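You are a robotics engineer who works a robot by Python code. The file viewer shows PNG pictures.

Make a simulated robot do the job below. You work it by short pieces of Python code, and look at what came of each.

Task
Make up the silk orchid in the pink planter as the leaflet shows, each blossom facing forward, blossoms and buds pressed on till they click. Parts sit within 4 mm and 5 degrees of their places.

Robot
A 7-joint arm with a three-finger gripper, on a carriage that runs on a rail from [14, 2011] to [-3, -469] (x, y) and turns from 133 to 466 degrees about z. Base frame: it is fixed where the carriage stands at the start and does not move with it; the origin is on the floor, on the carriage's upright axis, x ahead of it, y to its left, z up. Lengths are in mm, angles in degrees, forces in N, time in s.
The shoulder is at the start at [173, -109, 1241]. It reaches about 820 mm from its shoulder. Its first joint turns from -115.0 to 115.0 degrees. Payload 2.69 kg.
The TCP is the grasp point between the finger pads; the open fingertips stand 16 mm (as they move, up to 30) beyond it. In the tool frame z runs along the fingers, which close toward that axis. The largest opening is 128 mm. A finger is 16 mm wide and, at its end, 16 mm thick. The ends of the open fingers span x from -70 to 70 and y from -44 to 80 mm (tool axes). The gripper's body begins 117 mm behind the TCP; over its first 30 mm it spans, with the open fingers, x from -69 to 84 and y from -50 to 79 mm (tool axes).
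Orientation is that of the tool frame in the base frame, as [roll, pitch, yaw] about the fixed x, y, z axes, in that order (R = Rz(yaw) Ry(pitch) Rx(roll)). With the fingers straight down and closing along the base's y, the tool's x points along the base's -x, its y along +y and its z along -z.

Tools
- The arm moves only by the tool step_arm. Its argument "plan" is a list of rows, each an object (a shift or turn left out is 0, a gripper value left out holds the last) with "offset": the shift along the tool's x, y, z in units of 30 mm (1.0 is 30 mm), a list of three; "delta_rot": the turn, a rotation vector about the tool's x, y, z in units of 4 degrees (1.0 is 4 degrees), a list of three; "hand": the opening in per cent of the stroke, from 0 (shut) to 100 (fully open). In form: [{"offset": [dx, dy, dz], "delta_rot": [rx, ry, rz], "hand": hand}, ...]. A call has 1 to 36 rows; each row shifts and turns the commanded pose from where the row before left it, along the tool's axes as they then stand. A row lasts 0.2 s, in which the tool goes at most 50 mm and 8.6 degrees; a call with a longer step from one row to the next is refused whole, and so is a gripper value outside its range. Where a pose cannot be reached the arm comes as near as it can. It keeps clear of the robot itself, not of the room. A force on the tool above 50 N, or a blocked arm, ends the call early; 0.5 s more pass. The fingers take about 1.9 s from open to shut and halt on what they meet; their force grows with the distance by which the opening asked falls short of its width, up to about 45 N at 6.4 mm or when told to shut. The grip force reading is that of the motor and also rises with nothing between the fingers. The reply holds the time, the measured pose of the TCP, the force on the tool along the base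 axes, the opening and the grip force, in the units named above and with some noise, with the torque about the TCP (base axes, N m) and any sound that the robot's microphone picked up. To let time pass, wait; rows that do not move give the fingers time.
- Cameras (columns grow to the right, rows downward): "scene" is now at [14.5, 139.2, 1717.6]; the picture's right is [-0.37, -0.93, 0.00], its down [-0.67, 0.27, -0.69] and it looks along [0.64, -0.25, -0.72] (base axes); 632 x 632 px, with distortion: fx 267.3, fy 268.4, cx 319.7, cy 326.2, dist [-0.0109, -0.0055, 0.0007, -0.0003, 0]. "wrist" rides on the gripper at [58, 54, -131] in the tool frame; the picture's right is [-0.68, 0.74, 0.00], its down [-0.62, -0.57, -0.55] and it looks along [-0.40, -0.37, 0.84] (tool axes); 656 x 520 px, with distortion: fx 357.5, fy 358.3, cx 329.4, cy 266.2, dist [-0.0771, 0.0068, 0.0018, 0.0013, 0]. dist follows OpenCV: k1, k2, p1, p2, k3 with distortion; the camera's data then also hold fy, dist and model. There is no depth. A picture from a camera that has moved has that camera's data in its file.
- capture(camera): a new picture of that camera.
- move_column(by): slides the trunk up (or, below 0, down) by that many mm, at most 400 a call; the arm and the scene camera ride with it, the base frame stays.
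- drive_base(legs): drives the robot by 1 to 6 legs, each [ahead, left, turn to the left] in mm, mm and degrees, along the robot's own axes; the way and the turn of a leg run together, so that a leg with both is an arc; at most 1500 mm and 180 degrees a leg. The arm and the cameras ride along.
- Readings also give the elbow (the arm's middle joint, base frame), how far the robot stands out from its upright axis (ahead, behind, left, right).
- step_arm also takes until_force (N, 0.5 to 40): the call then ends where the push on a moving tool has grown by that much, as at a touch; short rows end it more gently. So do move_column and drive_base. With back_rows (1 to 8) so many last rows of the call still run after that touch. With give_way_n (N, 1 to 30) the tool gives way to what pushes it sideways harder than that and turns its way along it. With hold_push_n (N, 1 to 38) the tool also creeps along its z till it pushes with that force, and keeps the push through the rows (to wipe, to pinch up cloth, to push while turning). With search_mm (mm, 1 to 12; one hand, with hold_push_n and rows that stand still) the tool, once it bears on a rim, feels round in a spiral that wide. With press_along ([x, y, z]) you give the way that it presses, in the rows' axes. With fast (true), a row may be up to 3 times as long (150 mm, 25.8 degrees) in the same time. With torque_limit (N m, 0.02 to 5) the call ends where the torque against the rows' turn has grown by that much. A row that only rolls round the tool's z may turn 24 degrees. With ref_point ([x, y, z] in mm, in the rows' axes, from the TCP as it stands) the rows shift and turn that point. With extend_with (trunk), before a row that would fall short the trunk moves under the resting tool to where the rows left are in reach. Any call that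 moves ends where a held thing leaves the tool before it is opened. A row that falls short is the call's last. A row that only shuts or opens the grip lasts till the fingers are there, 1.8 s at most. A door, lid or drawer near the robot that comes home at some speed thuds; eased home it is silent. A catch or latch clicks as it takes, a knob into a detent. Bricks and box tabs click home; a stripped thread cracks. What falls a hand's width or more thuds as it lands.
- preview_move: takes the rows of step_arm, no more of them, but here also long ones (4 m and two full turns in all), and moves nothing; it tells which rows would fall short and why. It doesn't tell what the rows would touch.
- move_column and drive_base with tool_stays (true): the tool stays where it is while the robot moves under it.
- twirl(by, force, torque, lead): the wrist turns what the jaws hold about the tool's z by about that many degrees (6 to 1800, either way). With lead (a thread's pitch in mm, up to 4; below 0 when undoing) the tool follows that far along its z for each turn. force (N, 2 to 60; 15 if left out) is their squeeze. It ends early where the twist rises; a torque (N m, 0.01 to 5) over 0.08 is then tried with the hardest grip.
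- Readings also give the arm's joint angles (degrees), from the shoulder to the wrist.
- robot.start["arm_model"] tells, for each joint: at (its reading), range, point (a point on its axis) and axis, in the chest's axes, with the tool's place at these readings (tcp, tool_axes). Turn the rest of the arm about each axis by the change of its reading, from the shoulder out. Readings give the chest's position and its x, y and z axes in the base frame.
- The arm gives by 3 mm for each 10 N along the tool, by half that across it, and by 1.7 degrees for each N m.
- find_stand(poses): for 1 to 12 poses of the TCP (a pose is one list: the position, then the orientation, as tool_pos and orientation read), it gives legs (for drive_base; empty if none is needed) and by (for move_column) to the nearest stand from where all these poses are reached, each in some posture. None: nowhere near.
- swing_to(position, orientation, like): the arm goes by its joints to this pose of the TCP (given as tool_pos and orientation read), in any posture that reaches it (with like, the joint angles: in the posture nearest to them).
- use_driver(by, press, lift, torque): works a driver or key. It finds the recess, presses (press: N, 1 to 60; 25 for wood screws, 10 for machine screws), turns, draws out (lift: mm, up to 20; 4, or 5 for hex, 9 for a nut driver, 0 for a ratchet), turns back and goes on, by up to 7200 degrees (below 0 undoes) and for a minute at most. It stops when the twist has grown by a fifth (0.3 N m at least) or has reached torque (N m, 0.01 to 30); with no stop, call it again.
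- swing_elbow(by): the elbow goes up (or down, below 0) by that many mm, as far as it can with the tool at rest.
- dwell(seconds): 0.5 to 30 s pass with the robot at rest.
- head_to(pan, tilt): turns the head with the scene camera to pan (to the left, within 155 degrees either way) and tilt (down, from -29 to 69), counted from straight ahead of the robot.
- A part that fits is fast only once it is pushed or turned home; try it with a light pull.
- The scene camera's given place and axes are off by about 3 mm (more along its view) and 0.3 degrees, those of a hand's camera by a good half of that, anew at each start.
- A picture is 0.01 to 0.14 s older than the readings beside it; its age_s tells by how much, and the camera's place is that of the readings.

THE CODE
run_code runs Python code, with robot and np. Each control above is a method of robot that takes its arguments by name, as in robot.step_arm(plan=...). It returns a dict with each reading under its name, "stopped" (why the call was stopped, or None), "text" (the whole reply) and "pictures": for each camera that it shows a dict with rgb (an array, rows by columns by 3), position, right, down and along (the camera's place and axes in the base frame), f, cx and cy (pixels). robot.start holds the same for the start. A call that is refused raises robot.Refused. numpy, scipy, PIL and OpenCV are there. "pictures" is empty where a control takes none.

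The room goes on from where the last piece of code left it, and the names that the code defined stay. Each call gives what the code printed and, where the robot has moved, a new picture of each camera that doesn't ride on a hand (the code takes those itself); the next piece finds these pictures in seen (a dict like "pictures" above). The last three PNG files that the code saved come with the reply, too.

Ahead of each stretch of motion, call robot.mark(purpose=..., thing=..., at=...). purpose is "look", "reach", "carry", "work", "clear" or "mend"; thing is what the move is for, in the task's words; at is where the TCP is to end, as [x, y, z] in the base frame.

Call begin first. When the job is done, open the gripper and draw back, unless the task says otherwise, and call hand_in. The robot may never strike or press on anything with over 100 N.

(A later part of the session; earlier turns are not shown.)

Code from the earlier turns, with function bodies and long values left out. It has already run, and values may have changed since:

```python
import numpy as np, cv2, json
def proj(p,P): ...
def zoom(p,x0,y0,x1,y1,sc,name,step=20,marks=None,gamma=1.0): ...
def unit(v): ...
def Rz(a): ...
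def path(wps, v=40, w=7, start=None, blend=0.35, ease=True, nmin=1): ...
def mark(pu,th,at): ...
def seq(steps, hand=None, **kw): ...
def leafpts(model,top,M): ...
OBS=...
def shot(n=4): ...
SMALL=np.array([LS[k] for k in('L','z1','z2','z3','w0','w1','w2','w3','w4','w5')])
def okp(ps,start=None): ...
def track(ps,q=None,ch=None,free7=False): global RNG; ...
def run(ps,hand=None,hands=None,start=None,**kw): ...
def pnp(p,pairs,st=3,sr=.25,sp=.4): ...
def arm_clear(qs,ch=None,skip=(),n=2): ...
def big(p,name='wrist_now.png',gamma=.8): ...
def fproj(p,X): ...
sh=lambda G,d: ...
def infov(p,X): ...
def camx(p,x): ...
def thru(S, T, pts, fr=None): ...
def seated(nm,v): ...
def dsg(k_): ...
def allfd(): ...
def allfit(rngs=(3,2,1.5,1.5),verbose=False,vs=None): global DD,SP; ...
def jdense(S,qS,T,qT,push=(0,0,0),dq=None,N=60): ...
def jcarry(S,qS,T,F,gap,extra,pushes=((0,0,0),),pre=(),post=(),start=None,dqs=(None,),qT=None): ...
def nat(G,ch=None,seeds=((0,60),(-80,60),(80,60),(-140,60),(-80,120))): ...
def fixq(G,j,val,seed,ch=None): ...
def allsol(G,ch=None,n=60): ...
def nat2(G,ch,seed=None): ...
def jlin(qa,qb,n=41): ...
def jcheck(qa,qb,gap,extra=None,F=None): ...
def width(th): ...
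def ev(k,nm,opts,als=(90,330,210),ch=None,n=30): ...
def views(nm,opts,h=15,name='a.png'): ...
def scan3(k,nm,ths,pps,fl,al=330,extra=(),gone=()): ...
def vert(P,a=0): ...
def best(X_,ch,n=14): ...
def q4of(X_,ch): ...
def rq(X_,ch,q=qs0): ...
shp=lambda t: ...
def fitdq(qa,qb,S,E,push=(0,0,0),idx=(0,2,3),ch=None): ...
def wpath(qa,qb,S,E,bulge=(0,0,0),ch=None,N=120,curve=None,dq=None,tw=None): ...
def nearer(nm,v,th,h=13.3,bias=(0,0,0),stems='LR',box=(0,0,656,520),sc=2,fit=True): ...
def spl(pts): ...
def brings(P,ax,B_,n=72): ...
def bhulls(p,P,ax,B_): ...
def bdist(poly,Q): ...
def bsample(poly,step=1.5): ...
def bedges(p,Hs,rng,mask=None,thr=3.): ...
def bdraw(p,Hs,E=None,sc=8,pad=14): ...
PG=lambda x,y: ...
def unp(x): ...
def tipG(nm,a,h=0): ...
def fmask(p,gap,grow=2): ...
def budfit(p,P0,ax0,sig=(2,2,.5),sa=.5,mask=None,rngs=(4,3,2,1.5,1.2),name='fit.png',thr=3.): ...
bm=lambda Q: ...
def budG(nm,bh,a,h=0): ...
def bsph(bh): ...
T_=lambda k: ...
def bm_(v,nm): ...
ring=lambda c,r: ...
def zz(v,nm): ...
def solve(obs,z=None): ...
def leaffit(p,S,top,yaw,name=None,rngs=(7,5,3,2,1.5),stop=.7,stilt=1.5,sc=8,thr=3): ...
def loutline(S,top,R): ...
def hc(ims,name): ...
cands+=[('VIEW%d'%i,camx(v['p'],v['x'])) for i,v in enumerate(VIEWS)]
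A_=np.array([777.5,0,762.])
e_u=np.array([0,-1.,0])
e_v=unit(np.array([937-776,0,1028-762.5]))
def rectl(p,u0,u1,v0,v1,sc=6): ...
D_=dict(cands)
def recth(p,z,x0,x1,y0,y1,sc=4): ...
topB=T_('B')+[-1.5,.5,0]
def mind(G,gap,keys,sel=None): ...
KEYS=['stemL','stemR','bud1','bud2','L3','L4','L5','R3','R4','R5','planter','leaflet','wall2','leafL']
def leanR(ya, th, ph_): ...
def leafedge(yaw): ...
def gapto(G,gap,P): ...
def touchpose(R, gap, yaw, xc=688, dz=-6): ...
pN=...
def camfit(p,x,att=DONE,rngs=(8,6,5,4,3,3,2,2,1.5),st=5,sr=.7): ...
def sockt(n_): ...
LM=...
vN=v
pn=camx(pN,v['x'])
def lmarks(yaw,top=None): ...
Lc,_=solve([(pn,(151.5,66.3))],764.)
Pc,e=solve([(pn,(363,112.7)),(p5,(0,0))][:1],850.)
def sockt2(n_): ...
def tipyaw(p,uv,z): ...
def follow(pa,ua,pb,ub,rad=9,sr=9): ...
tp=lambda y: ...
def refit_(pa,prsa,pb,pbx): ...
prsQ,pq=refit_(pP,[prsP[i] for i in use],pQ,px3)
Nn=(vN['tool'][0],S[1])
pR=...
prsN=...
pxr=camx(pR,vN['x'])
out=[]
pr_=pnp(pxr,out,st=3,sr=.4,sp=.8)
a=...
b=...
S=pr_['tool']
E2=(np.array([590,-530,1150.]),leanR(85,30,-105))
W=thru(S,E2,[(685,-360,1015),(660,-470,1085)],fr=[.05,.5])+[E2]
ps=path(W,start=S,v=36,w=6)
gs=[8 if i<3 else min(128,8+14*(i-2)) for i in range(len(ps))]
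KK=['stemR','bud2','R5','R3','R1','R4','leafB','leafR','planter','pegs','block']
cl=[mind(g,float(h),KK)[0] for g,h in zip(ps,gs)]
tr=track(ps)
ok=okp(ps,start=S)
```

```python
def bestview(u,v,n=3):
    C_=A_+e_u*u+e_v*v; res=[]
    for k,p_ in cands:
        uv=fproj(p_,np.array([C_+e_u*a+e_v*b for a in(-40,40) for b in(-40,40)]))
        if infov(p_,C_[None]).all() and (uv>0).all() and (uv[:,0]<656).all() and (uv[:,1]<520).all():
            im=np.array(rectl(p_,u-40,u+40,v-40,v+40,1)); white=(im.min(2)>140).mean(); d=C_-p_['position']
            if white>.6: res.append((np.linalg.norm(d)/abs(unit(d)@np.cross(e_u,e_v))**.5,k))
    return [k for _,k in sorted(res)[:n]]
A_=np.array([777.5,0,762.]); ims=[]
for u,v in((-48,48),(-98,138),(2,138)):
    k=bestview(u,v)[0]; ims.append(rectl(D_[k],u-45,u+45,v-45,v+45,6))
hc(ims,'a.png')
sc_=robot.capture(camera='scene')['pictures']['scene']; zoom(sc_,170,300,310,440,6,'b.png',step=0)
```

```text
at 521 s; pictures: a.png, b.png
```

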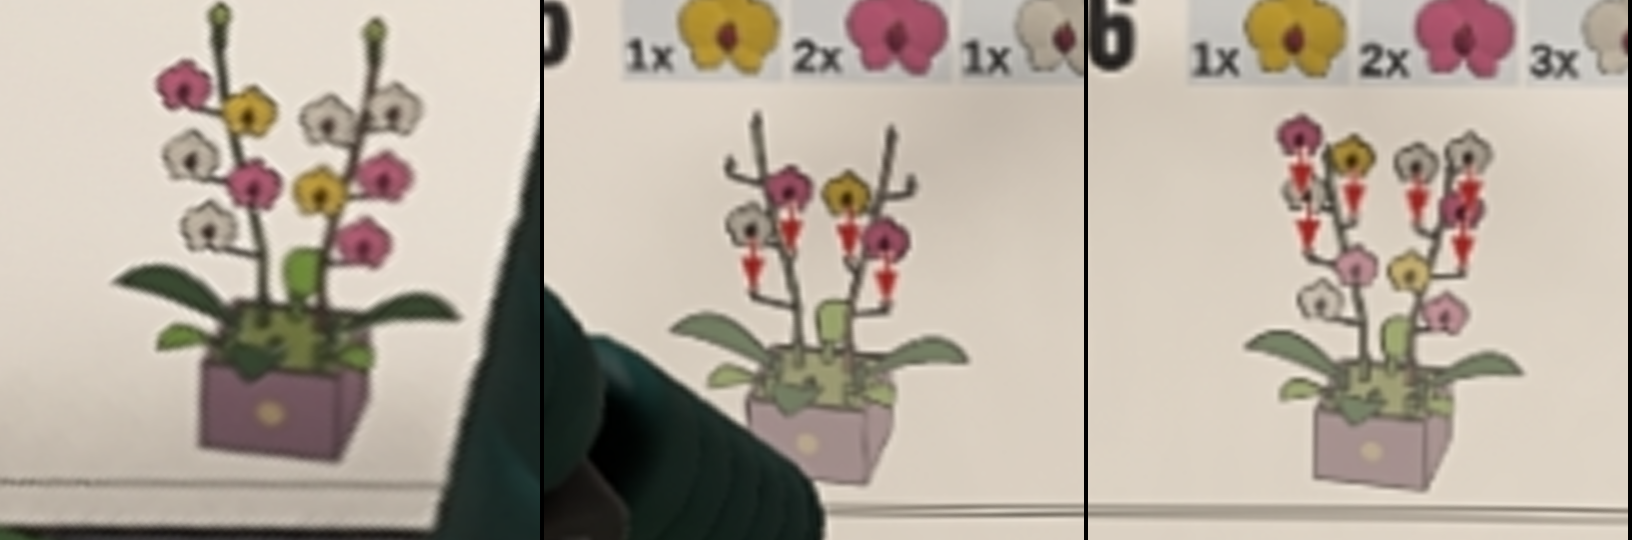

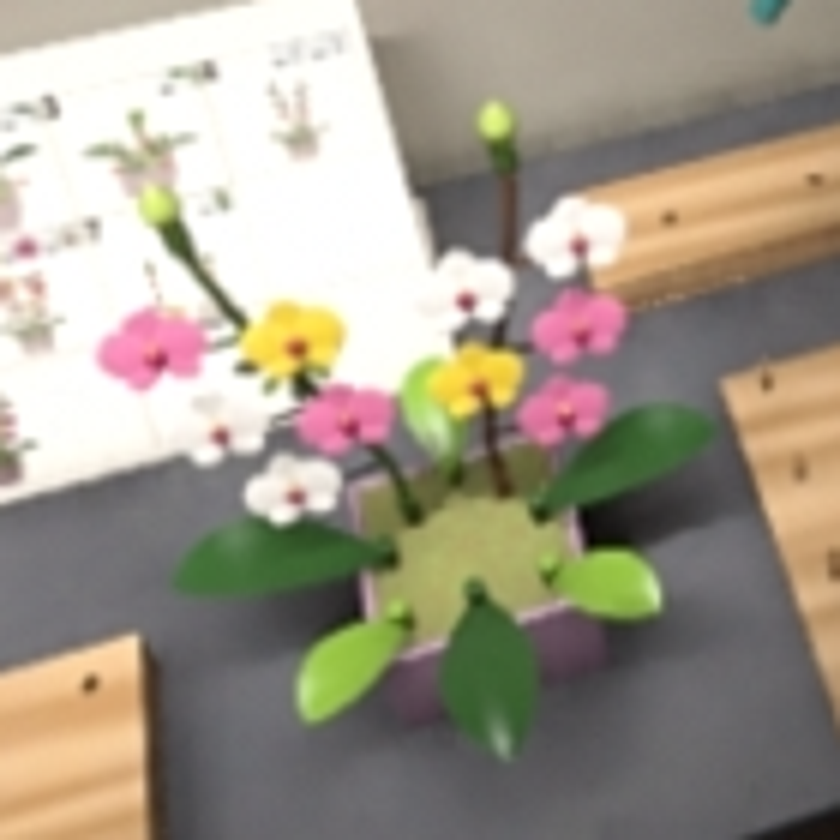

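Request:
hand_in()

```text
Handed in.
```

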